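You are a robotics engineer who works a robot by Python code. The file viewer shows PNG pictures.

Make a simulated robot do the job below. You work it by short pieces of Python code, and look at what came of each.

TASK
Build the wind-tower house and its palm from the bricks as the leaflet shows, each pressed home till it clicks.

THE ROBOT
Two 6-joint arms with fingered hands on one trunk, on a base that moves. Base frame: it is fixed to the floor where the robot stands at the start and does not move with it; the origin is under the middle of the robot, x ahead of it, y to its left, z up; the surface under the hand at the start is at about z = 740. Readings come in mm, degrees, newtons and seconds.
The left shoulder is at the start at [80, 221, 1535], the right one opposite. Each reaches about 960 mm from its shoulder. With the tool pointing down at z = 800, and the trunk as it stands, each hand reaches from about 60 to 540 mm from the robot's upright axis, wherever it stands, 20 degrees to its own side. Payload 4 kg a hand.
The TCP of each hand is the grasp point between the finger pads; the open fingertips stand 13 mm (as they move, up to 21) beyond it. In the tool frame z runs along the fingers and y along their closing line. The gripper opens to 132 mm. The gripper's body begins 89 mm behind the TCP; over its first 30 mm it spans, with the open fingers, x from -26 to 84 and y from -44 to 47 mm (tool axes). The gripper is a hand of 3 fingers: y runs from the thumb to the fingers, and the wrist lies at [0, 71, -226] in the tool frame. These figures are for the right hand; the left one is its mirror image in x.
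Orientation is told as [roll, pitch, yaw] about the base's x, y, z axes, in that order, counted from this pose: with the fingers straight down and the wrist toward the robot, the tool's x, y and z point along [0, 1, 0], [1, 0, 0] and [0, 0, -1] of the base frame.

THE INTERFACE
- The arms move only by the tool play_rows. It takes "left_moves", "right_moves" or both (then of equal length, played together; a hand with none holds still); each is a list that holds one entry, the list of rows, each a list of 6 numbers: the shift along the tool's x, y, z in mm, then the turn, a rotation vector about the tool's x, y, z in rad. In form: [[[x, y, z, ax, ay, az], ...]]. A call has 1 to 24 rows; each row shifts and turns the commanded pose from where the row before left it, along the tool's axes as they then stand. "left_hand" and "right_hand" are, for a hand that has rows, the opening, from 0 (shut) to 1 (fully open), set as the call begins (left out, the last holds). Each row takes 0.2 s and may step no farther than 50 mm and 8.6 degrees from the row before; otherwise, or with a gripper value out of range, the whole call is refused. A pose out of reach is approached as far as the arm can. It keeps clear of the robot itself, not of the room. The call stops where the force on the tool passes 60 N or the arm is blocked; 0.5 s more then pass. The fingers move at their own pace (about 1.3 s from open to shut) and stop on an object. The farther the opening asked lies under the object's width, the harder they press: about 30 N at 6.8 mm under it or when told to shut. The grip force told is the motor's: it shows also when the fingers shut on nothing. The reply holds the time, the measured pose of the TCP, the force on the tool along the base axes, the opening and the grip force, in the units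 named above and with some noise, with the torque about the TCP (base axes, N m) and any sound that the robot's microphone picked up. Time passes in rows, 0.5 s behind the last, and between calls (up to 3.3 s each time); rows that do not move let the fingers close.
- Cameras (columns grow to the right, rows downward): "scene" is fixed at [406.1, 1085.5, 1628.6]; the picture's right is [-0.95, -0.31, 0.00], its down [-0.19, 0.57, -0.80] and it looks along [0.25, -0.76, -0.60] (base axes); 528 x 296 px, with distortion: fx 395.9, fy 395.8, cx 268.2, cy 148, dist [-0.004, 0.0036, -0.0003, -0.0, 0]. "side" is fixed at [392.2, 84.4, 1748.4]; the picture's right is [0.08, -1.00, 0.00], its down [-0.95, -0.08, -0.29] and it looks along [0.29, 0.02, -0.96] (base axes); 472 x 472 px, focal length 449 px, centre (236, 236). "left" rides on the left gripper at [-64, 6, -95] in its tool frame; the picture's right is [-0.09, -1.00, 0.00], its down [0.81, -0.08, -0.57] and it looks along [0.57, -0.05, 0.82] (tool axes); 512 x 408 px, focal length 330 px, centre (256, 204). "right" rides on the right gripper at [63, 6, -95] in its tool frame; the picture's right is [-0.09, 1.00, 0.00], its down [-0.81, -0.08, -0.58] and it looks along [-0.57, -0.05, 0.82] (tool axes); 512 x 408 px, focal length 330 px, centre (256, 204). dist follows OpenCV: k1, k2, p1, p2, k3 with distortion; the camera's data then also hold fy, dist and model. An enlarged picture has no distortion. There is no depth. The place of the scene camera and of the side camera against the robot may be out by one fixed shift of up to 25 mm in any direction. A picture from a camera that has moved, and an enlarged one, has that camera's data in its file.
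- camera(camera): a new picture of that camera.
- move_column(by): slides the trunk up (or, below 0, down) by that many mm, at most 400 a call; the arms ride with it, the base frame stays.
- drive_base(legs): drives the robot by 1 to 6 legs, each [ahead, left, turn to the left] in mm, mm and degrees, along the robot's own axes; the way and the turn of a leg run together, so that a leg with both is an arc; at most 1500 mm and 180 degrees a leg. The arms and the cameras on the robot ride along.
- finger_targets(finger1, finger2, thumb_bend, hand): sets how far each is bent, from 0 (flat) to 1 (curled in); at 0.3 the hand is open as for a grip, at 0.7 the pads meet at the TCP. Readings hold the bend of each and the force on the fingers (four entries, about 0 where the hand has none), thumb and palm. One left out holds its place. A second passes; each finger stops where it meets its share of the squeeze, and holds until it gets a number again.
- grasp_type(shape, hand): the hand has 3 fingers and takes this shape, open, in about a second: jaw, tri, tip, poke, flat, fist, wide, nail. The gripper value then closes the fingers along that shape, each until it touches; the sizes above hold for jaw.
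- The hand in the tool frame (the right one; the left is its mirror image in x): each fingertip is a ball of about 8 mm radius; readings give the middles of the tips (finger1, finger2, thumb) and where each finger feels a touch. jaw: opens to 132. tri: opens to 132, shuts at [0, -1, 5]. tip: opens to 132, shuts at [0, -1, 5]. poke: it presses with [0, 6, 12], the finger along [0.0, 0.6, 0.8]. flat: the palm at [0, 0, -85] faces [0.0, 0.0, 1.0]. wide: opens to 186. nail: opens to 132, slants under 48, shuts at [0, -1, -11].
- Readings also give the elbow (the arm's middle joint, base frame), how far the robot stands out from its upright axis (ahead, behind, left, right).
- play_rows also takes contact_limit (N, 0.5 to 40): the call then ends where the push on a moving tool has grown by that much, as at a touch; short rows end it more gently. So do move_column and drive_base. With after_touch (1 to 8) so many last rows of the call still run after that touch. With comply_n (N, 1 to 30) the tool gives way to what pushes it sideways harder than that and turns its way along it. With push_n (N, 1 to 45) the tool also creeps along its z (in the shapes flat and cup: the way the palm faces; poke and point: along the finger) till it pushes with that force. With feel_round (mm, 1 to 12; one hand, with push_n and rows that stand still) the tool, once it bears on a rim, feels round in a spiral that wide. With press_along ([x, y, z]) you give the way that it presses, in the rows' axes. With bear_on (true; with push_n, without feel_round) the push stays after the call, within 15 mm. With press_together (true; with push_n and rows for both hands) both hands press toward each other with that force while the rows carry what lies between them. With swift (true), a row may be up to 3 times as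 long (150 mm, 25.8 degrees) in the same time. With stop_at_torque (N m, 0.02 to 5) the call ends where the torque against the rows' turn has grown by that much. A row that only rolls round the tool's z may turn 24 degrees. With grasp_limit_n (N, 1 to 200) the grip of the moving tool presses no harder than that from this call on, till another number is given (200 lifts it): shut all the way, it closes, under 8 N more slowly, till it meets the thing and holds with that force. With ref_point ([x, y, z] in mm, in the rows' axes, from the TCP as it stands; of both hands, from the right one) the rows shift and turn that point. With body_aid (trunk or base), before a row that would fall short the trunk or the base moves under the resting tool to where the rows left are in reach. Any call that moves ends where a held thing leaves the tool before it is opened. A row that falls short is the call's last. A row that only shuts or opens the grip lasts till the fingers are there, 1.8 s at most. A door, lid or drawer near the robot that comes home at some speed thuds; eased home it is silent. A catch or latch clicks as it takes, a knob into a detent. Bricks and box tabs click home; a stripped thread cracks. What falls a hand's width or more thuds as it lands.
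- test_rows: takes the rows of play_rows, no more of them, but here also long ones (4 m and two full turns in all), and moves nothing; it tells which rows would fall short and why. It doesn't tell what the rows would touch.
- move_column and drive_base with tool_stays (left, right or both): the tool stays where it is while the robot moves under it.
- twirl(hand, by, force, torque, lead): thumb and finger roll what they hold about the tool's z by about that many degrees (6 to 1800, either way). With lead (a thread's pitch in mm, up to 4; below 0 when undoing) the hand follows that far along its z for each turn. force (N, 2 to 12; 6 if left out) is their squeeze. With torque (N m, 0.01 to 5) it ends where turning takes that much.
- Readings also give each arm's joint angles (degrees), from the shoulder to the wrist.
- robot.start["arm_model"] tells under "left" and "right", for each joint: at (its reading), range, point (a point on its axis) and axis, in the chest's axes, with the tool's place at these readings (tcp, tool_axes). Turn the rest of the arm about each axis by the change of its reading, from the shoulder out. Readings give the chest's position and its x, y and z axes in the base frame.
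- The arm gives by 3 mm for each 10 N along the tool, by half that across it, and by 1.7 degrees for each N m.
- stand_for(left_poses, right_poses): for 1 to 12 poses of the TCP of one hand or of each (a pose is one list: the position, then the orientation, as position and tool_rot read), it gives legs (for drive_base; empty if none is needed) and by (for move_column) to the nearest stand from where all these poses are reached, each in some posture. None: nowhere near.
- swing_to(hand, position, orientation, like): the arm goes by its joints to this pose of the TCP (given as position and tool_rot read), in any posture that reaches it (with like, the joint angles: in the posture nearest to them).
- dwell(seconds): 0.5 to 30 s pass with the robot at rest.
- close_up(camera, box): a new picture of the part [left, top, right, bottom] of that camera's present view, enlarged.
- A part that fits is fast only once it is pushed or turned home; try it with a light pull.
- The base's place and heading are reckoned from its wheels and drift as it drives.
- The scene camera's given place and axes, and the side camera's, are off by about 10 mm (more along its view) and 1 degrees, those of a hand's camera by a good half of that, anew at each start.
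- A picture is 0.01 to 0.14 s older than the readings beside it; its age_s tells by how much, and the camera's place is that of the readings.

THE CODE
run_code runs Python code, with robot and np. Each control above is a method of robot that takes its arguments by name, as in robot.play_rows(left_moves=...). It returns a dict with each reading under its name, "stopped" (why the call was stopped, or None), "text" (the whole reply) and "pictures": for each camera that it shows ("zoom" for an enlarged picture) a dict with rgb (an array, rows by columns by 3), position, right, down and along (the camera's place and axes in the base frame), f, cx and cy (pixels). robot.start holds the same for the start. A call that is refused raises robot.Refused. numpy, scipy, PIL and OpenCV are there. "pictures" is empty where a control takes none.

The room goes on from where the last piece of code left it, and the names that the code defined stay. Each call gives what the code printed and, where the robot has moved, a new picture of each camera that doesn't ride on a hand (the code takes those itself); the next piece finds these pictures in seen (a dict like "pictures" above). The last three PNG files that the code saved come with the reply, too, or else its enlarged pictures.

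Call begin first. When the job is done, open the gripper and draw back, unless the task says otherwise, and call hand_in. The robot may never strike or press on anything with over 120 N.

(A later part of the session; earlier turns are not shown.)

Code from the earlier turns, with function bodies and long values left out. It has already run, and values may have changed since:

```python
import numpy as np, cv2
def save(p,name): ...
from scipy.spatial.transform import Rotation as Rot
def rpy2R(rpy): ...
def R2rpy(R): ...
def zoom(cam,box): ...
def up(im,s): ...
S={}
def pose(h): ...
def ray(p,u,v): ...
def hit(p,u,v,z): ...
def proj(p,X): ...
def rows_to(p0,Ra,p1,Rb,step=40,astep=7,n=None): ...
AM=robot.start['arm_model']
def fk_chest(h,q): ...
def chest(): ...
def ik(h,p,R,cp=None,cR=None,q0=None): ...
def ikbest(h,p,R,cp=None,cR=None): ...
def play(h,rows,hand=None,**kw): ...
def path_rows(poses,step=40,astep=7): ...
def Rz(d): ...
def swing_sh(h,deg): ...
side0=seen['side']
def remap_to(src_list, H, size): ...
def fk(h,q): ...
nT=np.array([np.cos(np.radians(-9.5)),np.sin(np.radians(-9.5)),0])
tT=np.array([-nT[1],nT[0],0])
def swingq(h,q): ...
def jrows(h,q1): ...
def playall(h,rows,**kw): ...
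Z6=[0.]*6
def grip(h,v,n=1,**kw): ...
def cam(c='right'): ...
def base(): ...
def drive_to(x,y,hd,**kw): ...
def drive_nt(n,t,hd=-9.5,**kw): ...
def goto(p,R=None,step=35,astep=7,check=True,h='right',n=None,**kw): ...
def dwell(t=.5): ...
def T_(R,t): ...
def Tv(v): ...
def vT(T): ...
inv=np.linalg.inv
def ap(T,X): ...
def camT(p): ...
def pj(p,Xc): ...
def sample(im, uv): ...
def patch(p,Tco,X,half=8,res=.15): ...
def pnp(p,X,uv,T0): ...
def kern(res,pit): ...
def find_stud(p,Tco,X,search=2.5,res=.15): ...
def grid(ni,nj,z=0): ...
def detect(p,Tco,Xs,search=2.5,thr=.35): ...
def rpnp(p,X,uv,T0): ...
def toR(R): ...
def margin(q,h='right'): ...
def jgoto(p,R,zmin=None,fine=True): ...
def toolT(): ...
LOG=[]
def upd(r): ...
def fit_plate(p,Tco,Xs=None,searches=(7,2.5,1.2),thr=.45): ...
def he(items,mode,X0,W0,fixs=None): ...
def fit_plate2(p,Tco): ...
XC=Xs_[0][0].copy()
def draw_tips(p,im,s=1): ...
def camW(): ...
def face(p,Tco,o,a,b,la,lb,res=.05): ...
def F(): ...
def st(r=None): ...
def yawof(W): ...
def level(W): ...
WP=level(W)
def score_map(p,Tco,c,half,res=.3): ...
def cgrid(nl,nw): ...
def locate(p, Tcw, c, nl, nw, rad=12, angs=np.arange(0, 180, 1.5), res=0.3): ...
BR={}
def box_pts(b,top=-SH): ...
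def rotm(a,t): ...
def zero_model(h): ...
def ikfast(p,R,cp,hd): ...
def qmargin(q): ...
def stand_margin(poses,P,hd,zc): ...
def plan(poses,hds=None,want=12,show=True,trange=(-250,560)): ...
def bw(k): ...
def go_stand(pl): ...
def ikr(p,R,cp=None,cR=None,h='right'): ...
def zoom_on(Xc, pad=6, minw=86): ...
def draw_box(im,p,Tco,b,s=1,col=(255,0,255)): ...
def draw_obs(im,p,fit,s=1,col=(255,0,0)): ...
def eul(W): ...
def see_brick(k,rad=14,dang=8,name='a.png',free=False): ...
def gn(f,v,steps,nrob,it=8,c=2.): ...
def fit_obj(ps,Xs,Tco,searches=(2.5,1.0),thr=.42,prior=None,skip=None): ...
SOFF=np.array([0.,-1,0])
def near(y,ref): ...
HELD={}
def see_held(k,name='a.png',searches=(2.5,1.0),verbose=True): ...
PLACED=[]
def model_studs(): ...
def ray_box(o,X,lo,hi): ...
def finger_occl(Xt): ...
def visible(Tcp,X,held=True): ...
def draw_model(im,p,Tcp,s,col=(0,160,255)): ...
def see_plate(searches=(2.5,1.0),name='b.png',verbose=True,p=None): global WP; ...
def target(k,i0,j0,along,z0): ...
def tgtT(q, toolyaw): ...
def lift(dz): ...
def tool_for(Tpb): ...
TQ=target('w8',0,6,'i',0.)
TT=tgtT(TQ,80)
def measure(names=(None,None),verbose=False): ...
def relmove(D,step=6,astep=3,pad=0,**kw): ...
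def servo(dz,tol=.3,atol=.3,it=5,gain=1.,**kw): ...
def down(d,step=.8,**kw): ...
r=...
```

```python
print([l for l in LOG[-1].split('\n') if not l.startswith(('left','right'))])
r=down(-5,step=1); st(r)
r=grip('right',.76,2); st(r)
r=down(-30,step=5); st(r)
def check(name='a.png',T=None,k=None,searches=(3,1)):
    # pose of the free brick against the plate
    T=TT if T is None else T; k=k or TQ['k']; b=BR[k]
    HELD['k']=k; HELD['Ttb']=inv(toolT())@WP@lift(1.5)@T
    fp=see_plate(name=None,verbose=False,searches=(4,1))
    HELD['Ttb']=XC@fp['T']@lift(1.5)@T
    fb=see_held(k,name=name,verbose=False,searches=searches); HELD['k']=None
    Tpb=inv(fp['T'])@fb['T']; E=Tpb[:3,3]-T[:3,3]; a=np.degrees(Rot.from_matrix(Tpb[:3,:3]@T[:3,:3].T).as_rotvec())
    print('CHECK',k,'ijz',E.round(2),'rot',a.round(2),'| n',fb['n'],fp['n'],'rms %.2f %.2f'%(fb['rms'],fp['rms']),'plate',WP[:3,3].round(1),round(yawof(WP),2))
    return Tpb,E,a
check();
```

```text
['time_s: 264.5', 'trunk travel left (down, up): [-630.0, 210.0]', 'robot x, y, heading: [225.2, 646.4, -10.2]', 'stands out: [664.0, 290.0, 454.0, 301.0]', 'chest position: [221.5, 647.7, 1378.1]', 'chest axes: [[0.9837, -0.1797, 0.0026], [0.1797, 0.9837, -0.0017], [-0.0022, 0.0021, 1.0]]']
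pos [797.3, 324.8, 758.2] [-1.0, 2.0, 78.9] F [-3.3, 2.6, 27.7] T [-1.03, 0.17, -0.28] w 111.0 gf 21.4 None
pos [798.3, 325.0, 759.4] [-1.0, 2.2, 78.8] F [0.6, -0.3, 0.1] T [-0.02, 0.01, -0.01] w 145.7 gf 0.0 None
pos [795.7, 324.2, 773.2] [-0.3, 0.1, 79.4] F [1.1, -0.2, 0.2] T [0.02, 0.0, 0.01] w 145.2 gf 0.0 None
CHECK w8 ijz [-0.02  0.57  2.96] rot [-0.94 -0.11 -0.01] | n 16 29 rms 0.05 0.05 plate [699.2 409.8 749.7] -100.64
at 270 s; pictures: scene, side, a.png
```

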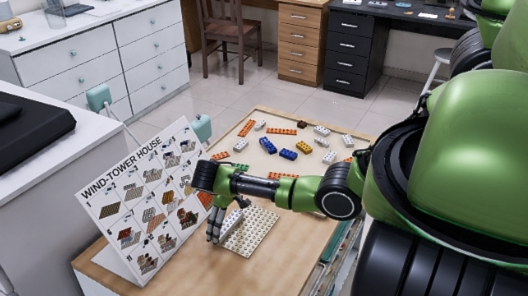

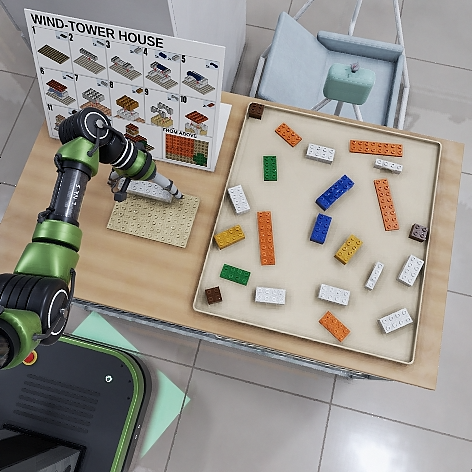

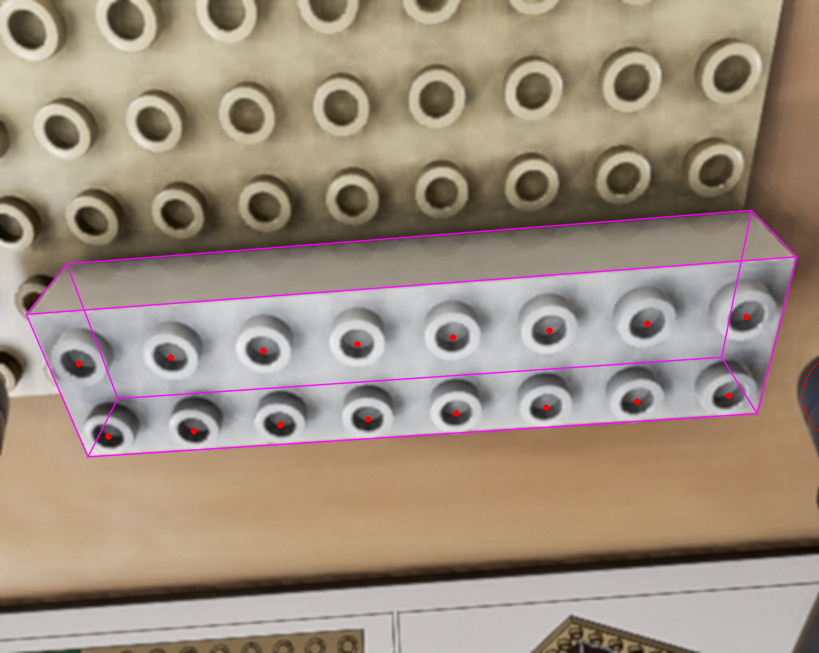

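```python
def extra(r): return [l for l in r['text'].split('\n') if not l.startswith(('left','right','time_s','trunk','robot x','stands','chest'))]
def rise(z,step=8):
    # go up until the measured TCP is at z
    for _ in range(3):
        d=z-pose('right')[0][2]+max(F()[2]-2,0)*.4
        if d<3: break
        r=down(-d,step=max(step,d/20))
def press(x,y,zs,f=45,yaw=None,n=12,up_=14):
    # x,y in plate frame (mm); zs = stud-top level there
    yaw=near(yawof(WP),S['right_tool_rot'][2]) if yaw is None else yaw
    P=ap(WP,[x,y,zs+13])
    r=goto(P+[0,0,6],yaw,step=15); 
    if np.linalg.norm((pose('right')[0]-P)[:2])>1.2: r=goto(P+[0,0,5],yaw)
    r=down(12,step=1.2,contact_limit=4); z0=pose('right')[0][2]
    r=play('right',[Z6]*n,push_n=f); print('press',x,y,'z %.1f -> %.1f'%(z0,pose('right')[0][2]),'F',S['right_wrist_force'],'T',S['right_ft_torque'],S['right_finger forces'],r['stopped'],extra(r))
    if up_: rise(P[2]+up_)
    return r
rise(800); upd(robot.grasp_type(shape='jaw',hand='right')); grip('right',0.,2); st(); print(S['right_fingertips'])
r=press(64,112,19.2+3,45,up_=0); print(S['right_fingertips'],S.get('right_touch'))
save(up(cam()['rgb'],2),'b.png')
rise(805); grip('right',.6); check();
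```

```text
pos [794.6, 321.7, 800.4] [-0.3, 0.1, 79.4] F [-0.1, 0.4, 0.5] T [0.01, 0.01, 0.01] w 0.0 gf 30.0 
[[12.3, 2.4, 2.3], [-12.2, 0.3, 2.9], [-0.1, 1.4, -0.3]]
press 64 112 z 783.1 -> 779.6 F [-7.3, -1.9, 44.1] T [0.16, 0.23, -0.03] [0.0, 0.0, 0.0, 0.1, 0.1, 0.0] None []
[[11.5, -0.5, 1.2], [-12.9, -0.6, 1.8], [-0.4, 0.4, 1.3]] [[11.7, 64.2, 3.9], [-12.9, 64.8, 4.5], [-0.8, -66.6, -1.4]]
CHECK w8 ijz [-0.12  1.97  1.64] rot [-4.71 -0.32  0.02] | n 13 32 rms 0.04 0.04 plate [699.7 411.5 750. ] -100.46
at 288 s; pictures: scene, side, b.png, a.png
```

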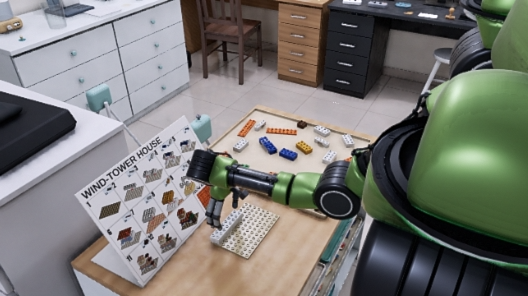

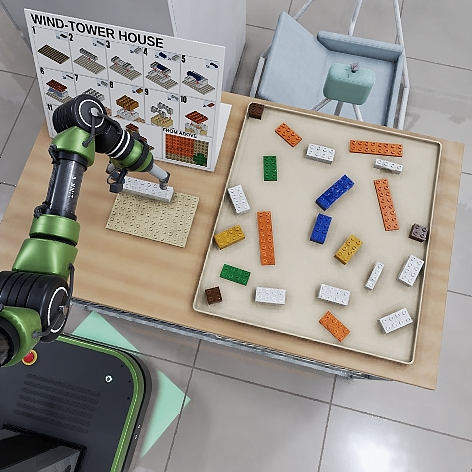

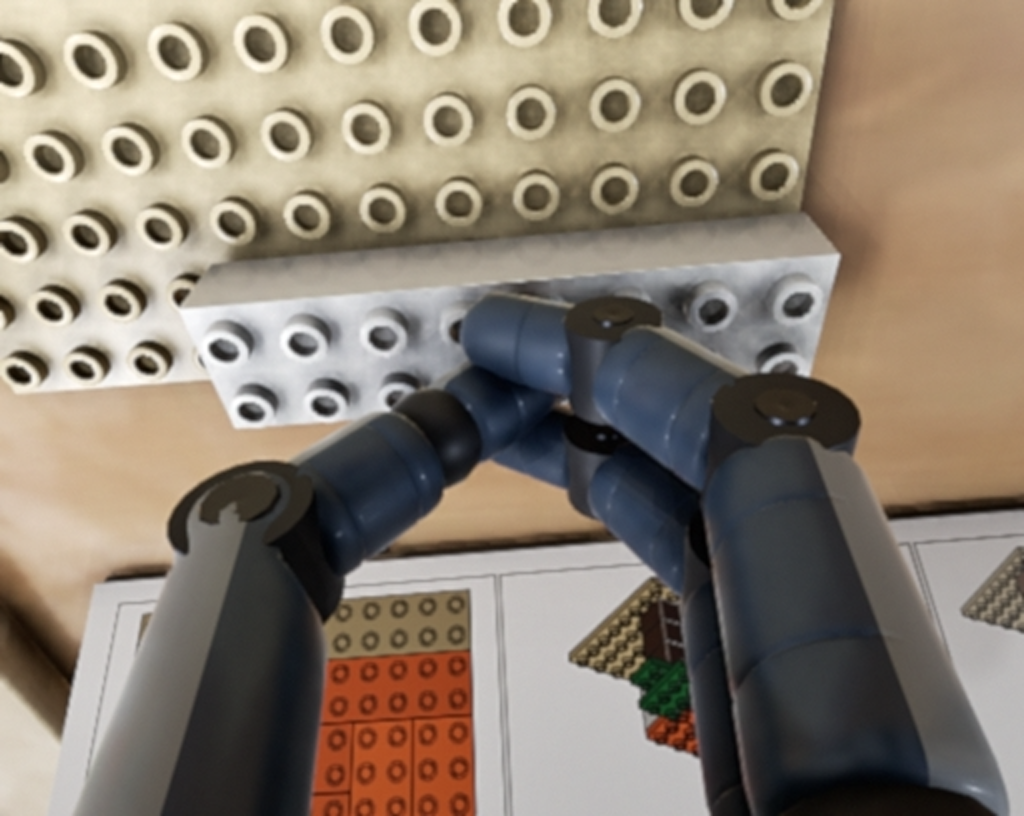

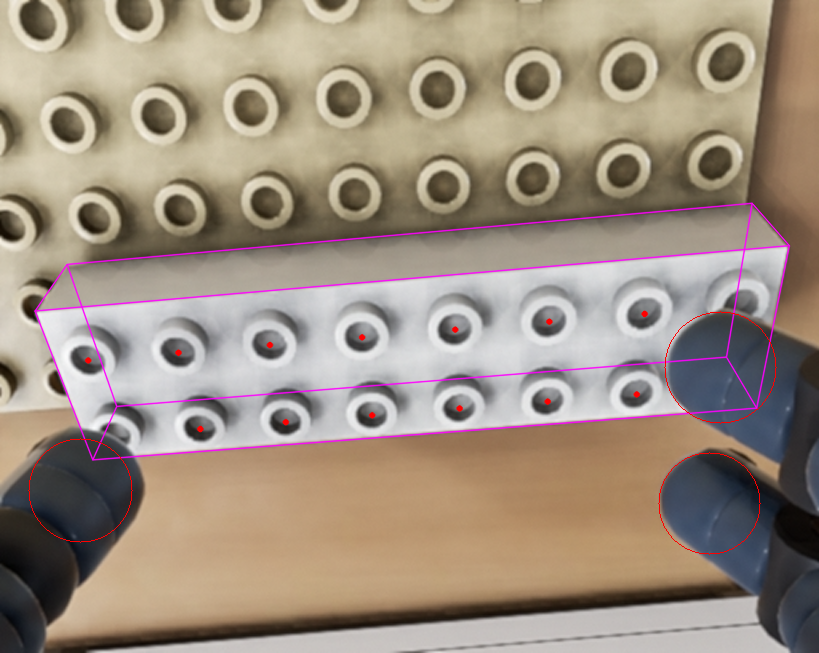

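```python
grip('right',0.,2)
r=goto(ap(WP,[64,103,19.2+35]),155); print(S['right_joint angles'])
r=press(64,103,19.2+3,45,yaw=155,up_=0); print(S['right_fingertips'])
save(up(cam()['rgb'],2),'b.png')
rise(805); grip('right',.7); check();
```

```text
[-3.8, 12.0, 0.0, 86.3, -13.5, -60.2, -158.5]
press 64 103 z 783.8 -> 776.0 F [-6.2, -4.4, 45.2] T [0.24, 0.12, 0.09] [0.0, 0.1, 0.0, 0.1, 49.3, 0.0] None []
[[11.7, -4.6, -1.1], [-12.1, -0.9, 0.2], [-0.3, 6.7, -4.4]]
CHECK w8 ijz [-0.15 -0.24  0.72] rot [ 0.76 -0.5  -0.01] | n 16 29 rms 0.03 0.03 plate [698.6 413.6 749.6] -100.53
at 304 s; pictures: scene, side, b.png, a.png
```

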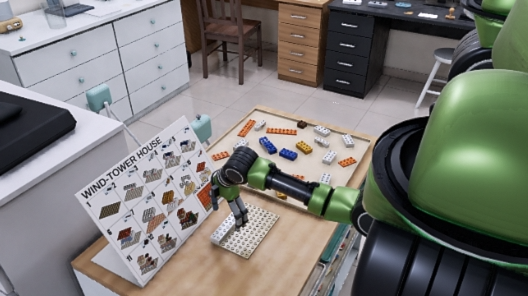

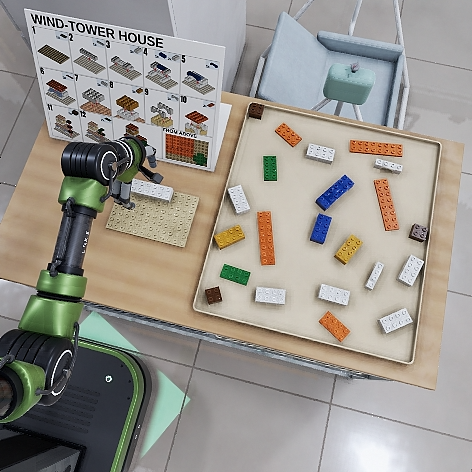

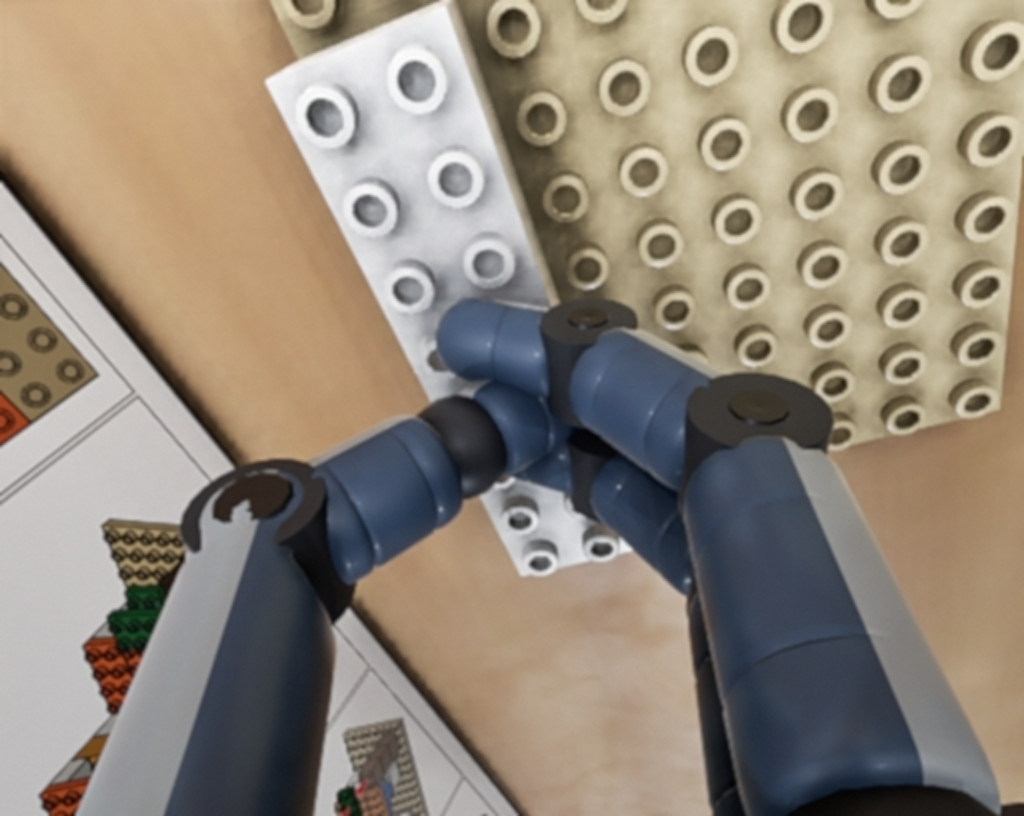

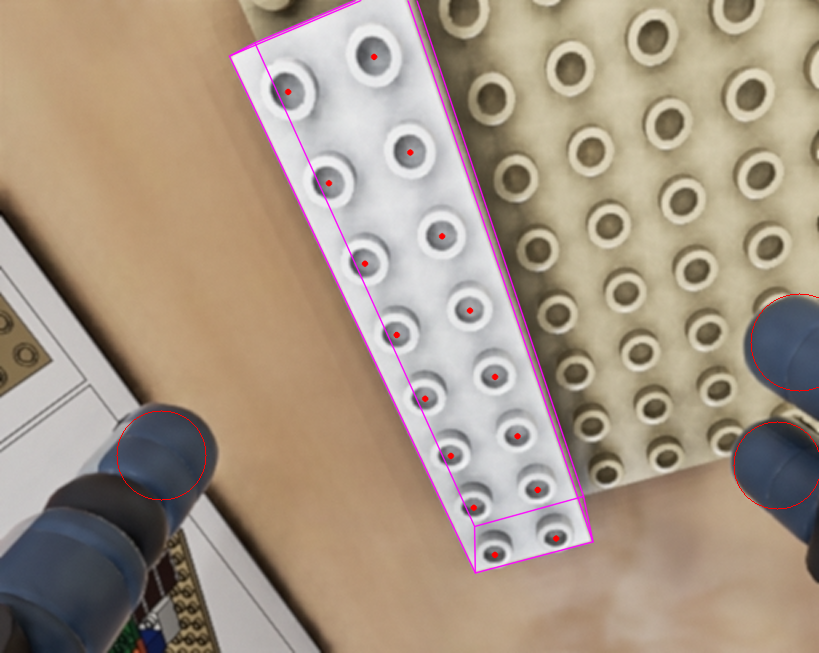

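```python
grip('right',0.,2)
r=press(104,111,19.2+1,45,yaw=160,up_=0); print(S['right_fingertips'])
rise(805); grip('right',.7); r=goto(ap(WP,[70,103,19.2+35]),155); check();
```

```text
press 104 111 z 781.3 -> 777.5 F [-2.0, -0.7, 44.6] T [-0.14, 0.31, -0.1] [36.5, 0.0, 0.1, 0.0, 50.2, 0.0] None []
[[12.1, 0.7, 1.4], [-12.2, -6.8, -0.7], [0.1, 5.7, -3.3]]
CHECK w8 ijz [0.05 0.   0.15] rot [-0.08  0.28 -0.01] | n 16 31 rms 0.03 0.03 plate [699.  411.6 750.1] -100.61
at 320 s; pictures: scene, side, a.png
```

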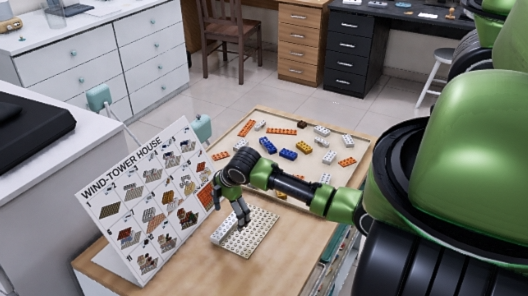

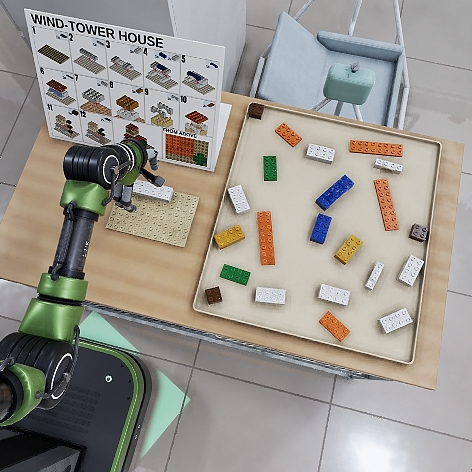

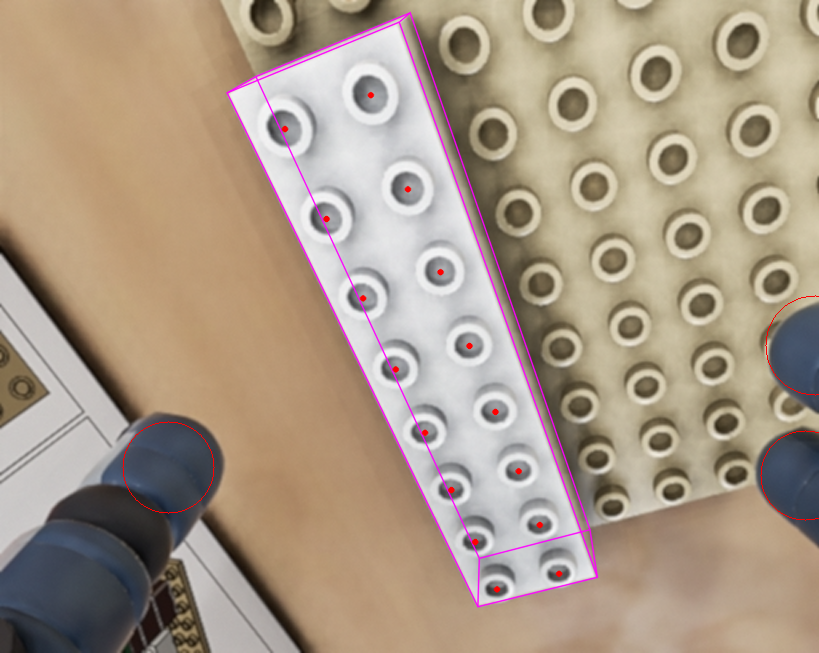

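```python
grip('right',0.,2)
r=press(28,111,19.2+.5,45,yaw=160,up_=0); print(S['right_fingertips'])
rise(805); grip('right',.7); r=goto(ap(WP,[70,103,19.2+35]),155); check();
print(set(l for t in LOG for l in t.split('\n') if not l.startswith(('left','right','time_s','trunk','robot x','stands','chest'))))
```

```text
>> heard: click
press 28 111 z 780.5 -> 777.9 F [-6.8, -3.4, 44.5] T [-0.05, 0.33, -0.04] [0.0, 0.0, 0.1, 0.0, 55.0, 0.1] None ['heard: click']
[[12.4, -1.6, 1.7], [-12.2, 1.8, 1.8], [0.1, 5.2, -3.7]]
CHECK w8 ijz [-0.04  0.06 -0.05] rot [-0.03 -0.02 -0.02] | n 16 31 rms 0.03 0.04 plate [699.5 412.8 749.4] -100.58
{"stopped in row 9 (right hand): the force on the tool changed by as much as was asked; the commanded pose now lies on the row's line, as far along as the tool got", "stopped in row 10 (right hand): the force on the tool changed by as much as was asked; the commanded pose now lies on the row's line, as far along as the tool got", "stopped in row 11 (right hand): the force on the tool changed by as much as was asked; the commanded pose now lies on the row's line, as far along as the tool got", 'heard: click'}
at 335 s; pictures: scene, side, a.png
```

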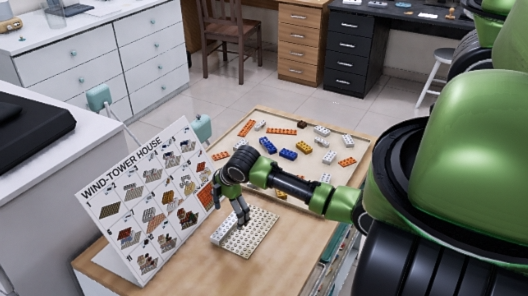

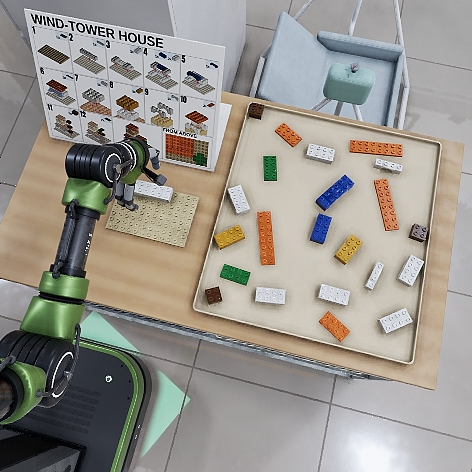

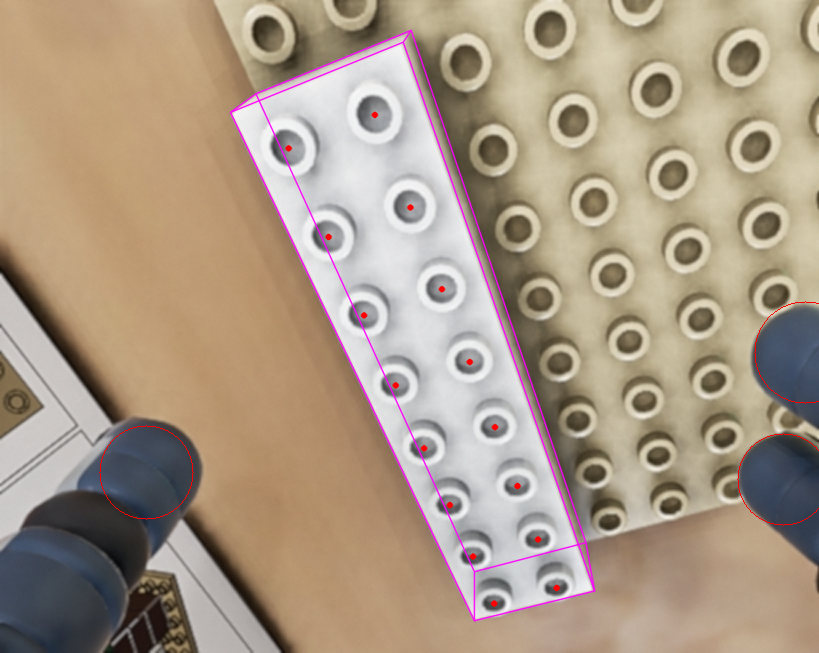

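```python
PLACED.append(TQ); BR['w8']['done']=True
TRAY=np.array([hit(side0,u,v,758)[:2] for u,v in((250.5,103),(439.5,143.5),(412.5,361.5),(194.5,308))])+SOFF[:2]; print(TRAY.round())
def rect_dist(W,b,P):
    L=ap(inv(W),np.c_[P,np.zeros(len(P))])[:,:2]; d=np.abs(L)-[8*b['nl'],8*b['nw']]
    return np.linalg.norm(np.maximum(d,0),axis=1)+np.minimum(d.max(1),0)
def rim_dist(P):
    o=[]
    for a,b_ in zip(TRAY,np.roll(TRAY,-1,0)):
        e=(b_-a)/np.linalg.norm(b_-a); n=np.array([-e[1],e[0]]); n*=np.sign((TRAY.mean(0)-a)@n); o.append((P-a)@n)
    return np.min(o,0)
def clearance(k,yaw,gap,off=0.):
    c=bw(k)[:2,3]; R=rpy2R([0,0,yaw]); o=[]
    P=np.array([c+(R@[x+off,s*(gap/2+8),0])[:2] for x,s in((12,1),(-12,1),(0,-1))])
    for kk,b in BR.items():
        if kk!=k and not b.get('done'): o.append((float(rect_dist(bw(kk),b,P).min()-9),kk))
    o.append((float(rim_dist(P).min()-9),'rim')); return min(o)
def grip_yaws(k,mode):
    y=yawof(bw(k))+(90 if mode=='across' else 0); y=(y+90)%180-90
    return [y,y+180]
for k,b in BR.items():
    if b.get('done'): continue
    s=k.ljust(7)
    for mode in('across','ends'):
        w=16*(b['nw'] if mode=='across' else b['nl'])
        for y in grip_yaws(k,mode): c_,kk=clearance(k,y,w+12); s+=f' | {mode} {y:6.1f}: {c_:5.1f} {kk:6s}'
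    print(s)
```

```text
[[1049.  101.]
 [ 973. -371.]
 [ 447. -288.]
 [ 522.  186.]]
brownA  | across   -9.0: -22.6 rim    | across  171.0: -22.6 rim    | ends   81.0: -19.0 rim    | ends  261.0: -19.0 rim   
or4A    | across  -40.5:  19.0 rim    | across  139.5:  25.2 rim    | ends   49.5:   7.0 w1     | ends  229.5:   2.6 w1    
w1      | across  -10.5:  31.2 or4A   | across  169.5:  43.2 or4A   | ends   79.5:   6.4 or4A   | ends  259.5:  12.4 or4A  
or8A    | across   -1.5:  -2.9 archA  | across  178.5:  -0.7 archA  | ends   88.5:  18.4 w1     | ends  268.5:  13.6 rim   
archA   | across  -12.0:   0.6 or8B   | across  168.0:   1.6 or8B   | ends   78.0:   4.3 or8A   | ends  258.0:  16.1 or8A  
grA     | across  -85.5:  45.1 or4A   | across   94.5:  46.5 rim    | ends    4.5:  32.4 or4A   | ends  184.5:  40.9 or4A  
barch   | across   46.5:  40.2 w1     | across  226.5:  33.4 blue   | ends  -43.5:   5.1 blue   | ends  136.5:  -3.2 blue  
or8B    | across  -78.0:  42.3 brownB | across  102.0:  50.2 barch  | ends   12.0:   2.0 archA  | ends  192.0:   6.9 archA 
w2      | across  -64.5:   0.2 rim    | across  115.5:  -6.6 rim    | ends   25.5: -11.2 rim    | ends  205.5:  -1.3 rim   
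brownB  | across  -18.0:  -3.1 rim    | across  162.0:   6.3 rim    | ends   72.0: -16.2 rim    | ends  252.0: -18.1 rim   
blue    | across   75.0:  25.1 yelB   | across  255.0:  20.8 yelB   | ends  -15.0:  -2.9 barch  | ends  165.0:  -5.0 barch 
or8C    | across  -82.5:   9.8 yelA   | across   97.5:  12.4 yelA   | ends    7.5:  14.2 w2     | ends  187.5:  19.3 grB   
yelA    | across   30.0:  -2.2 rim    | across  210.0:   7.1 rim    | ends  -60.0:  -9.6 rim    | ends  120.0: -17.2 rim   
yelB    | across   54.0:  16.1 blue   | across  234.0:  20.4 blue   | ends  -36.0:  45.7 w5     | ends  144.0:  35.6 blue  
archB   | across   66.0:  24.0 w3     | across  246.0:  18.8 w3     | ends  -24.0:  28.0 w5     | ends  156.0:  17.3 w5    
w3      | across   63.0:  -8.8 rim    | across  243.0: -12.5 rim    | ends  -27.0:  -5.9 rim    | ends  153.0:   5.5 rim   
grB     | across  -13.5:  16.7 brownC | across  166.5:   6.5 brownC | ends   76.5:   7.7 w4     | ends  256.5:   0.2 w4    
brownC  | across  -72.0:  -1.6 rim    | across  108.0:  -7.1 rim    | ends   18.0:   0.7 rim    | ends  198.0:  -3.9 rim   
w4      | across   -1.5:  27.0 rim    | across  178.5:  25.4 rim    | ends   88.5:   2.3 grB    | ends  268.5:  11.9 grB   
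w5      | across  -10.5:  -1.8 or4B   | across  169.5:   1.6 or4B   | ends   79.5:  32.2 archB  | ends  259.5:  21.9 archB 
or4B    | across  -39.0:  -0.1 rim    | across  141.0:  -6.2 rim    | ends   51.0:   2.8 rim    | ends  231.0:  -7.6 rim   
w6      | across   27.0:  20.8 rim    | across  207.0:  11.1 rim    | ends  -63.0:  -5.9 rim    | ends  117.0:   1.2 rim
at 335 s; pictures: none, as the robot has not moved
```

```python
def ztop():
    return WP[2,3]+max([q['z0']+q['h'] for q in PLACED]+[20])
def relyaw(p,R,cp=None,hd=None):
    q=ikfast(np.array(p,float),toR(R),chest()[0] if cp is None else cp,base()[2] if hd is None else hd); return -q[6]
def carry(z,sign=1,az=None):
    # bring the hand in, at height z, keeping the arm's bearing
    cp,cR=chest(); sh=cp+cR@np.array(AM['right']['point'][1]); p=pose('right')[0]
    az=np.degrees(np.arctan2(p[1]-sh[1],p[0]-sh[0])) if az is None else az+base()[2]
    for rad in (440,470,500,530,560):
        for ry in (120,140,155):
            P=np.r_[sh[:2]+rad*np.array([np.cos(np.radians(az)),np.sin(np.radians(az))]),z]; R=rpy2R([0,0,az+sign*ry])
            if qmargin(ikfast(P,R,cp,base()[2]))>3: return jgoto(P,R,fine=False)
    raise Exception('no carry pose')
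def travel(pl,P,R):
    m,n,t,hd,zc=pl; b=base(); Pb=n*nT+t*tT; dz=zc-S['chest position'][2]
    zs=ztop()+55
    drive=np.hypot(*(Pb[:2]-b[:2]))>8 or abs(hd-b[2])>1.5
    sign=np.sign(relyaw(P,R,np.r_[Pb[:2],zc],hd)); cur=-np.sign(S['right_joint angles'][6])
    p0,R0_=pose('right')
    if p0[2]<zs-10:
        # straight up as far as the wrist allows
        for z in np.arange(zs,p0[2],-10):
            if qmargin(ikfast(np.r_[p0[:2],z],R0_,chest()[0],b[2]))>0: goto(np.r_[p0[:2],z],step=20,check=False); break
    if dz>8: upd(robot.move_column(by=float(dz))); zs=max(zs,pose('right')[0][2]-30)
    z=zs+max(-dz,0)
    if drive or dz<-8 or sign!=cur:
        carry(z,cur)
        if sign!=cur: carry(z,sign)
    if drive: drive_to(Pb[0],Pb[1],hd)
    if dz<-8: upd(robot.move_column(by=float(dz)))
    r=jgoto(P,R,zmin=min(P[2],pose('right')[0][2])-12); dwell(); return r
def plan_pick(k,yaws,hov=60,hds=None,want=14):
    c=bw(k)[:3,3]; best=None
    for y in yaws:
        pl=plan([(c+[0,0,-6],y),(c+[0,0,hov],y)],show=False,trange=(-250,700),want=want,hds=hds)
        b=base(); P=pl[1]*nT+pl[2]*tT
        sc=min(pl[0],want)-np.hypot(*(P[:2]-b[:2]))/300-(1.5 if relyaw(c,y,np.r_[P[:2],pl[4]],pl[3])<0 else 0) if pl[0]>-50 else -99
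        print(' yaw %.0f margin %.1f n %.0f t %.0f hd %.1f zc %.0f'%((y,)+tuple(pl)))
        if best is None or sc>best[0]: best=(sc,y,pl)
    return best[1:]
def setgap(w):
    sh=S['right_shape']; return grip('right',min(1,w/(186 if sh=='wide' else 131.5)))
def shape(s):
    if S['right_shape']!=s: upd(robot.grasp_type(shape=s,hand='right'))
def hover(k,mode,yaws=None,extra_=14,hov=60,**kw):
    b=BR[k]; w=16*(b['nw'] if mode=='across' else b['nl'])
    y,pl=plan_pick(k,yaws or grip_yaws(k,mode),hov,**kw)
    if pl[0]<3: raise Exception('no stand')
    HELD['k']=None
    travel(pl,bw(k)[:3,3]+[0,0,hov],y)
    shape('wide' if w>110 else 'jaw'); setgap(max(w+extra_,85)); st()
    see_brick(k); HELD.update(mode=mode,w=w,yaw=y); return y
y=hover('w4','across')
```

```text
yaw -2 margin 3.8 n 115 t 630 hd -10.2 zc 1480
 yaw 178 margin 23.5 n 115 t 675 hd -10.2 zc 1376
pos [562.3, 21.1, 826.5] [0.2, -0.2, 178.5] F [-0.4, 0.6, 0.3] T [-0.02, 0.03, 0.02] w 85.5 gf 0.1 
w4 seen [563.4  22.4 767.8] [ 0.04 -0.02 88.09] n 8 rms 0.022 score 0.63
at 363 s; pictures: scene, side, a.png
```

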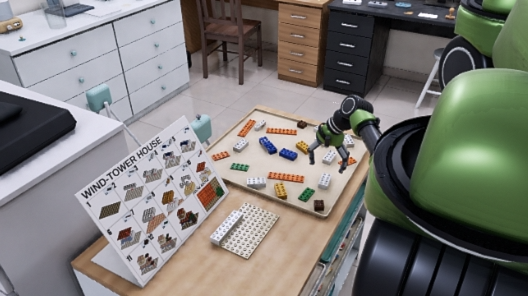

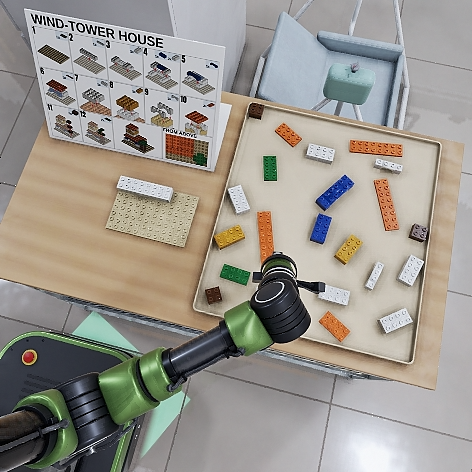

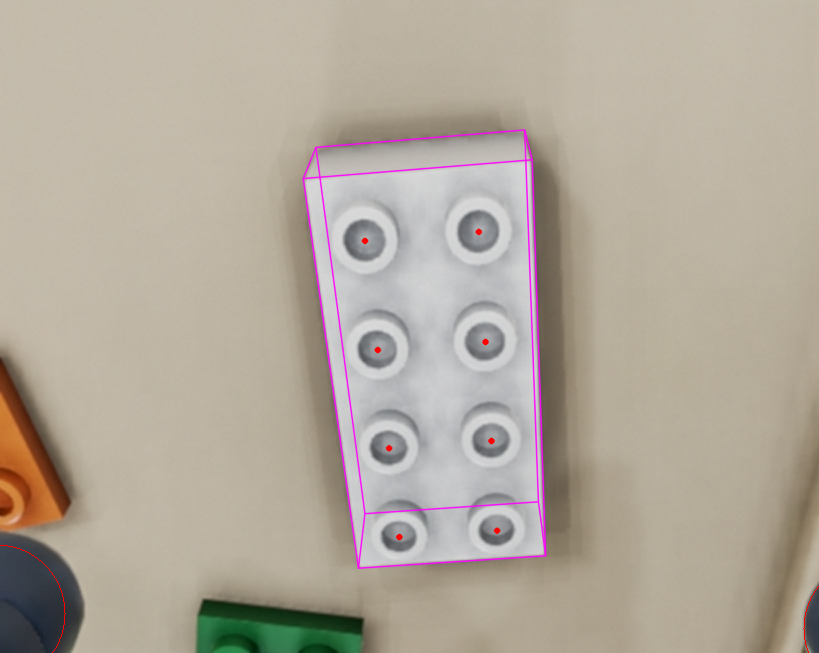

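```python
def touch(): return S.get('right_touch') if 'right_touch' in LOG[-1] else None
def grasp(k,dz=-4.2,gap=12,off=(0,0),up_=30,close=None,**kw):
    b=BR[k]; w=HELD['w']; mode=HELD['mode']
    def tp():
        W=bw(k); y=near(yawof(W)+(90 if mode=='across' else 0),HELD['yaw']); R=rpy2R([0,0,y]); return W[:3,3]+R@[off[0],off[1],0],R
    setgap(w+gap); P,R=tp(); r=goto(P+[0,0,20],R,step=15,check=False); 
    see_brick(k,rad=4,dang=2,name=None); P,R=tp()
    r=goto(P+[0,0,dz+8],R,step=5,check=False,contact_limit=4)
    if r['stopped']: st(); raise Exception('touched on the way down')
    see_brick(k,rad=4,dang=2,name=None); P,R=tp()
    r=goto(P+[0,0,dz],R,step=2.5,check=False,contact_limit=4)
    if r['stopped']: st(); raise Exception('touched on the way down')
    see_brick(k,rad=4,dang=2,name=None); HELD['Ttb']=inv(toolT())@bw(k); print('before closing',HELD['Ttb'][:3,3].round(1))
    r=grip('right',(0. if w<110 else .56) if close is None else close,3,**kw); st(r); print(S['right_fingertips'],S['right_finger forces'],touch())
    see_held(k,name=None,searches=(4,1))
    if up_: r=down(-up_,step=6); st(r); see_held(k)
grasp('w4')
```

```text
w4 seen [564.4  21.8 767.3] [ 0.   -0.09 88.16] n 8 rms 0.016 score 0.67
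w4 seen [564.   21.2 767. ] [ 0.03 -0.16 88.16] n 8 rms 0.029 score 0.66
w4 seen [562.8  21.9 767.6] [ 0.05 -0.12 88.22] n 8 rms 0.029 score 0.66
before closing [-0.4  0.5 -4.8]
pos [563.3, 21.3, 764.4] [-0.1, 0.0, 178.1] F [-1.9, -0.3, 2.6] T [0.0, 0.1, -0.02] w 20.2 gf 30.0 None
[[12.1, 17.6, 5.1], [-12.5, 17.2, 6.4], [0.2, -17.8, 3.3]] [0.0, 0.0, 0.0, 0.0, 0.0, 0.0] None
w4 held: in tool [-0.08  0.73 -4.81] world [562.6  21.4 769.2] [-3.1  -0.23 88.01] n 8 rms 0.057 sd [0.05 0.01 0.08 0.1  0.07 0.02]
pos [564.5, 20.3, 793.8] [0.0, 0.1, 178.1] F [0.0, -0.2, 0.6] T [-0.01, 0.0, 0.04] w 20.2 gf 29.6 None
w4 held: in tool [-0.03  1.28 -5.21] world [563.2  20.4 799. ] [-4.15 -0.02 88.07] n 8 rms 0.031 sd [0.05 0.01 0.07 0.09 0.07 0.02]
at 372 s; pictures: scene, side, a.png
```

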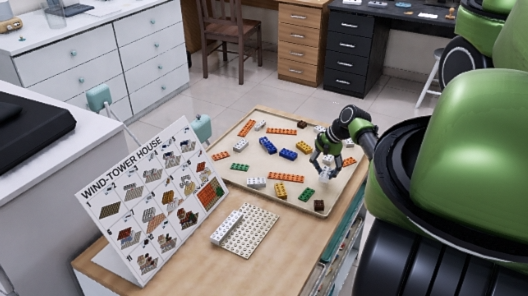

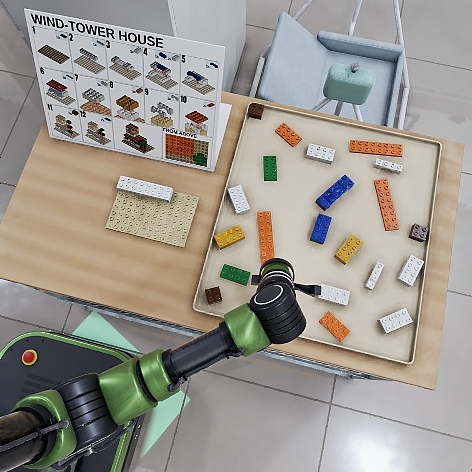

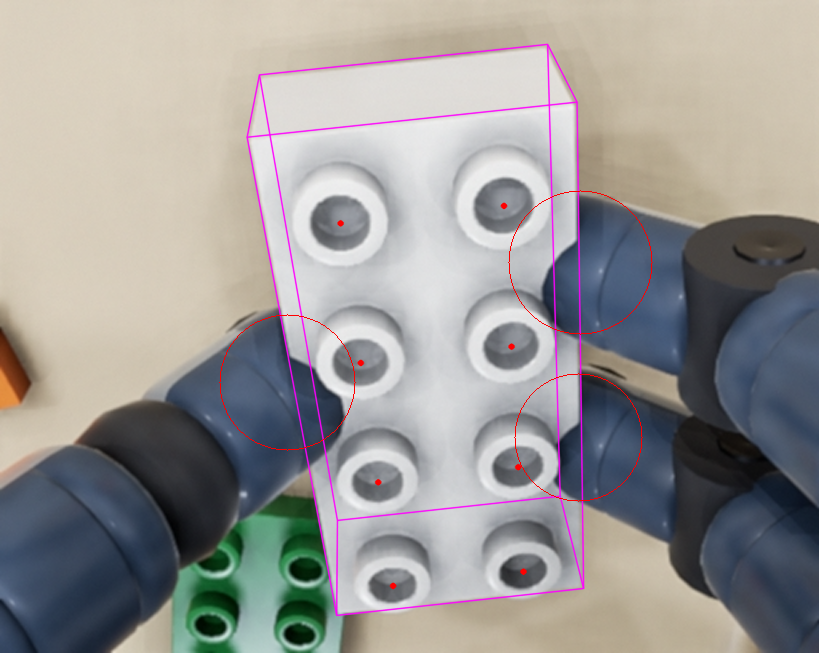

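```python
for i in range(4):
    dwell(); print(S['right_grip_width'],S['right_gripper_force'],S['right_finger forces'],touch(),S['right_fingertips'])
see_held('w4',name=None)
sc=seen['scene']; u=proj(sc,pose('right')[0]); print(u)
save(up(zoom('scene',[u[0]-44,u[1]-32,u[0]+44,u[1]+18])['rgb'],2),'b.png')
```

```text
20.2 29.9 [15.3, 15.6, 0.0, 0.1, 30.9, 0.0] [[11.6, 16.0, 4.7], [-11.6, 15.5, 5.8], [0.2, -14.3, 2.9]] [[12.1, 17.6, 5.1], [-12.5, 17.2, 6.4], [0.4, -16.7, 3.2]]
20.2 29.8 [15.3, 15.6, 0.1, 0.0, 30.9, 0.1] [[12.3, 16.4, 4.9], [-11.5, 16.2, 5.6], [0.4, -14.9, 2.9]] [[12.1, 17.6, 5.1], [-12.5, 17.2, 6.4], [0.4, -16.7, 3.2]]
20.2 30.2 [15.3, 15.6, 0.0, 0.0, 30.8, 0.0] [[12.3, 16.3, 4.8], [-12.5, 15.6, 6.5], [-0.5, -14.2, 3.8]] [[12.1, 17.6, 5.1], [-12.5, 17.2, 6.4], [0.4, -16.7, 3.2]]
20.2 30.2 [15.3, 15.6, 0.0, 0.0, 30.9, 0.1] [[11.6, 16.0, 5.7], [-11.9, 15.2, 6.0], [-0.2, -15.0, 3.1]] [[12.1, 17.6, 5.1], [-12.5, 17.2, 6.4], [0.4, -16.7, 3.2]]
w4 held: in tool [-0.02  1.28 -5.24] world [563.3  20.2 799.1] [-4.15 -0.02 88.07] n 8 rms 0.031 sd [0.05 0.01 0.07 0.09 0.07 0.02]
[321.78734457 159.32746779]
at 374 s; pictures: scene, side, b.png
```

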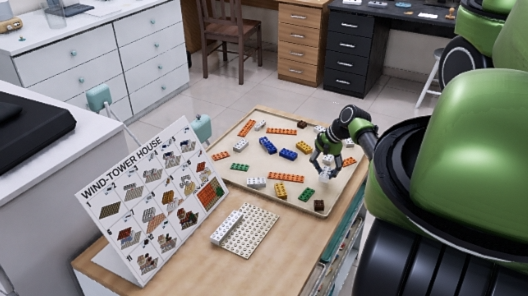

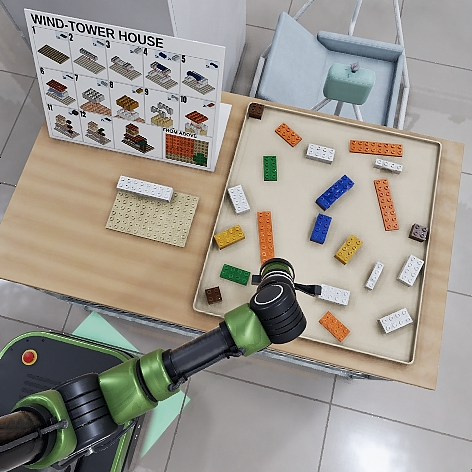

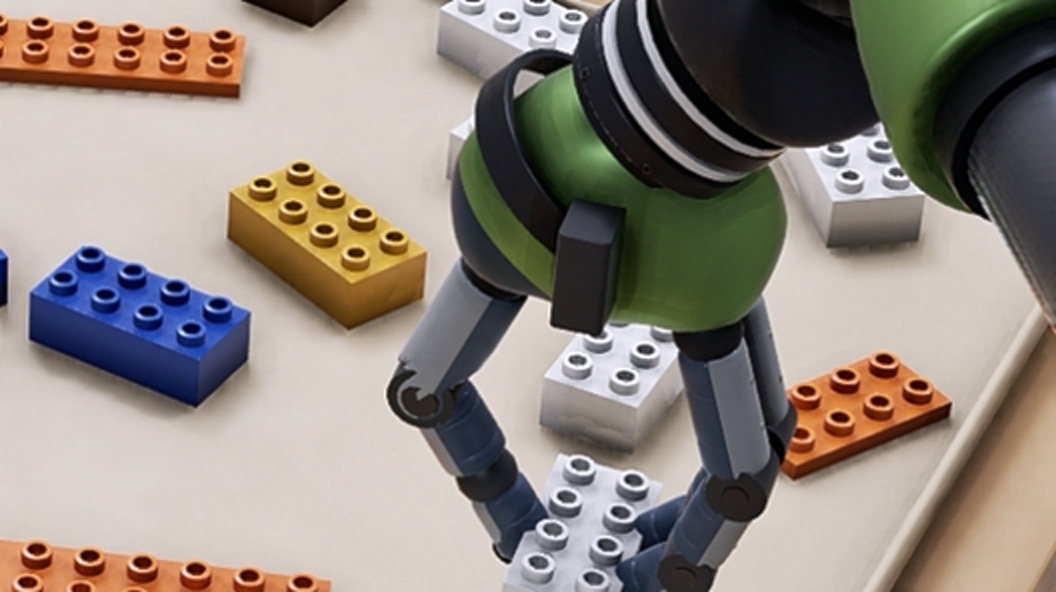

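```python
def approach(k,i0,j0,along,z0,yaw,hov=40,want=14,**kw):
    global TQ,TT
    TQ=target(k,i0,j0,along,z0); TT=tgtT(TQ,yaw)
    pl=plan([tool_for(TT),tool_for(lift(hov)@TT)],trange=(-250,700),want=want,**kw)
    if pl[0]<3: raise Exception('no stand')
    r=travel(pl,*tool_for(lift(hov)@TT)); st(r)
    see_held(k,name=None); see_plate(searches=(7,2.5,1))
approach('w4',0,2,'j',0.,80)
```

```text
plan margin 18.7 n 115 t 675 hd -10.2 zc 1430 | now n 115 t 675 zc 1377
pos [761.4, 385.4, 802.0] [0.1, -3.8, 79.4] F [-0.5, 0.6, -0.2] T [0.0, 0.0, 0.03] w 20.2 gf 30.4 None
w4 held: in tool [-0.11  1.09 -5.18] world [761.7 386.1 807.2] [  0.08   0.05 -10.58] n 8 rms 0.077 sd [0.05 0.01 0.08 0.1  0.07 0.02]
plate [699.9 412.6 749.6] [  -0.09    0.   -100.47] n 38 / 43 rms 0.033 sd [0.01 0.01 0.05 0.02 0.02 0.01]
at 400 s; pictures: scene, side, b.png
```

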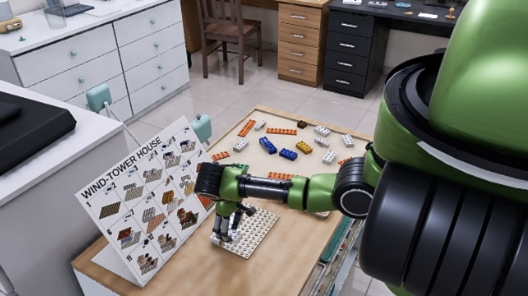

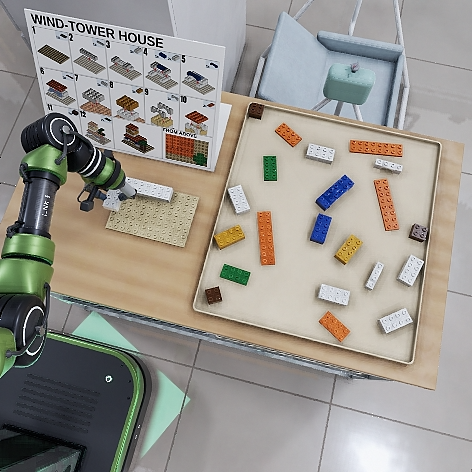

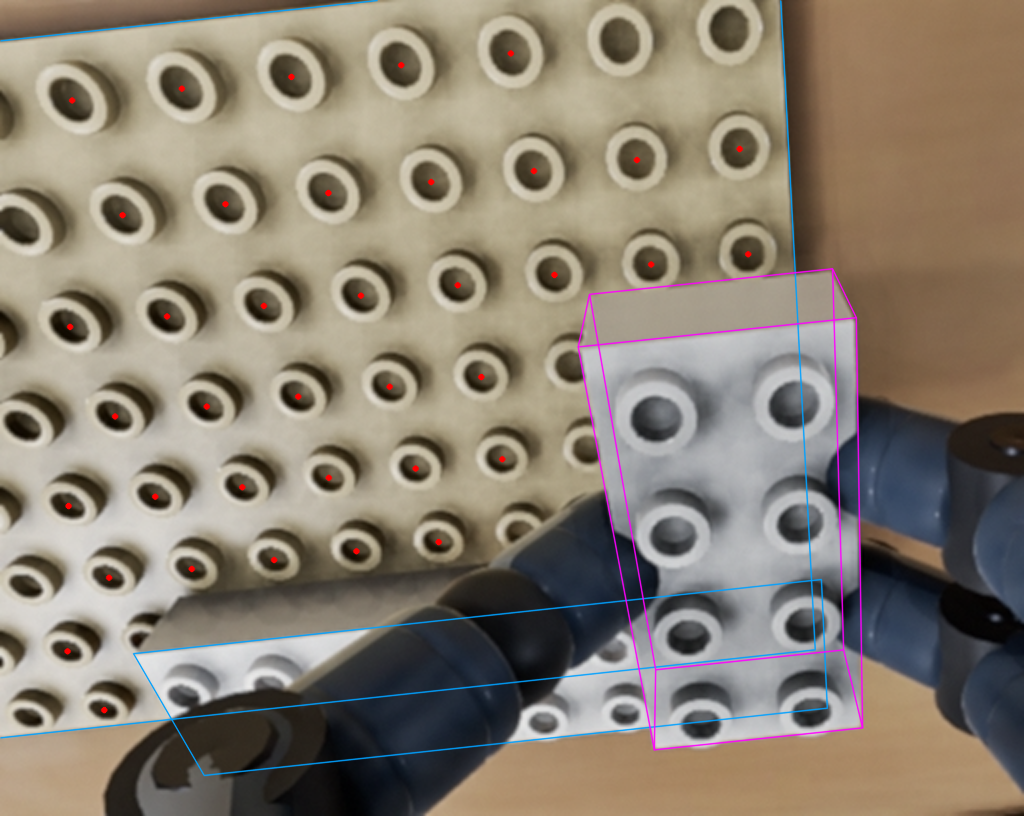

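```python
def servo(dz,off=(0,0),tol=.35,atol=.35,it=5,**kw):
    for i in range(it+1):
        Tpb,E,a=measure()
        if (np.hypot(*(E[:2]-off))<tol and abs(E[2]-dz)<1.2 and abs(a[2])<atol and np.hypot(*a[:2])<2*atol) or i==it: return Tpb,E,a
        D=HELD['Ttb']@inv(Tpb)@T_(np.eye(3),[off[0],off[1],dz])@TT@inv(HELD['Ttb'])
        r=relmove(D,pad=0 if kw else 1,**kw)
        if r['stopped']: print('servo touched',F())
def clicked(n0): return any('click' in t for t in LOG[n0:])
def seat(f=30,n=10,dz=6.5):
    n0=len(LOG); r=down(dz+1,contact_limit=5); Tpb,E,a=measure()
    if E[2]>4.0 or np.hypot(*E[:2])>.9: print('not on the studs yet'); return False
    r=play('right',[Z6]*n,push_n=f); st(r); 
    try: measure((None,'b.png'))
    except Exception as e: print('no measure',e)
    return clicked(n0)
servo(26,off=(0,-2),tol=1,it=2); servo(7,off=(0,-2),tol=1,it=1,contact_limit=5); servo(6.5,off=(0,-.1))
print(seat(28))
```

```text
err ijz [-1.18  1.5  38.49] rot [ 0.05  0.06 -0.11] | n 8 36 rms 0.08 0.03 inhand [-0.1  1.1 -5.2]
err ijz [ 0.55 -1.52 25.25] rot [ 0.    0.01 -0.12] | n 8 35 rms 0.08 0.04 inhand [-0.1  1.1 -5.2]
err ijz [ 0.54 -1.55 25.22] rot [ 0.    0.01 -0.12] | n 8 35 rms 0.08 0.04 inhand [-0.1  1.1 -5.2]
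err ijz [ 0.28 -1.68  7.28] rot [-0.13 -0.    0.36] | n 8 35 rms 0.07 0.04 inhand [-0.1  1.1 -5.2]
err ijz [ 0.3  -1.7   7.29] rot [-0.13 -0.02  0.35] | n 8 33 rms 0.07 0.05 inhand [-0.1  1.1 -5.2]
err ijz [-0.72 -0.49  6.85] rot [ 0.27  0.21 -0.16] | n 8 35 rms 0.07 0.04 inhand [-0.1  1.1 -5.2]
err ijz [-0.38 -0.22  6.44] rot [-0.11 -0.01 -0.17] | n 8 35 rms 0.06 0.04 inhand [-0.1  1.1 -5.2]
err ijz [-0.22 -0.35  6.5 ] rot [-0.24 -0.04  0.29] | n 8 34 rms 0.06 0.05 inhand [-0.1  1.1 -5.2]
err ijz [-0.03 -0.    3.48] rot [ 0.04 -0.07  0.06] | n 8 37 rms 0.06 0.04 inhand [-0.1  1.  -5.3]
  >> heard: click
pos [758.9, 385.2, 762.3] [0.0, -3.6, 79.8] F [-5.1, -4.3, 27.2] T [0.04, 0.0, 0.01] w 22.0 gf 29.6 None
err ijz [-0.1 -0.   0.1] rot [ 0.09 -0.23  0.05] | n 8 32 rms 0.08 0.04 inhand [ 0.   1.  -6.9]
True
at 409 s; pictures: scene, side, b.png
```

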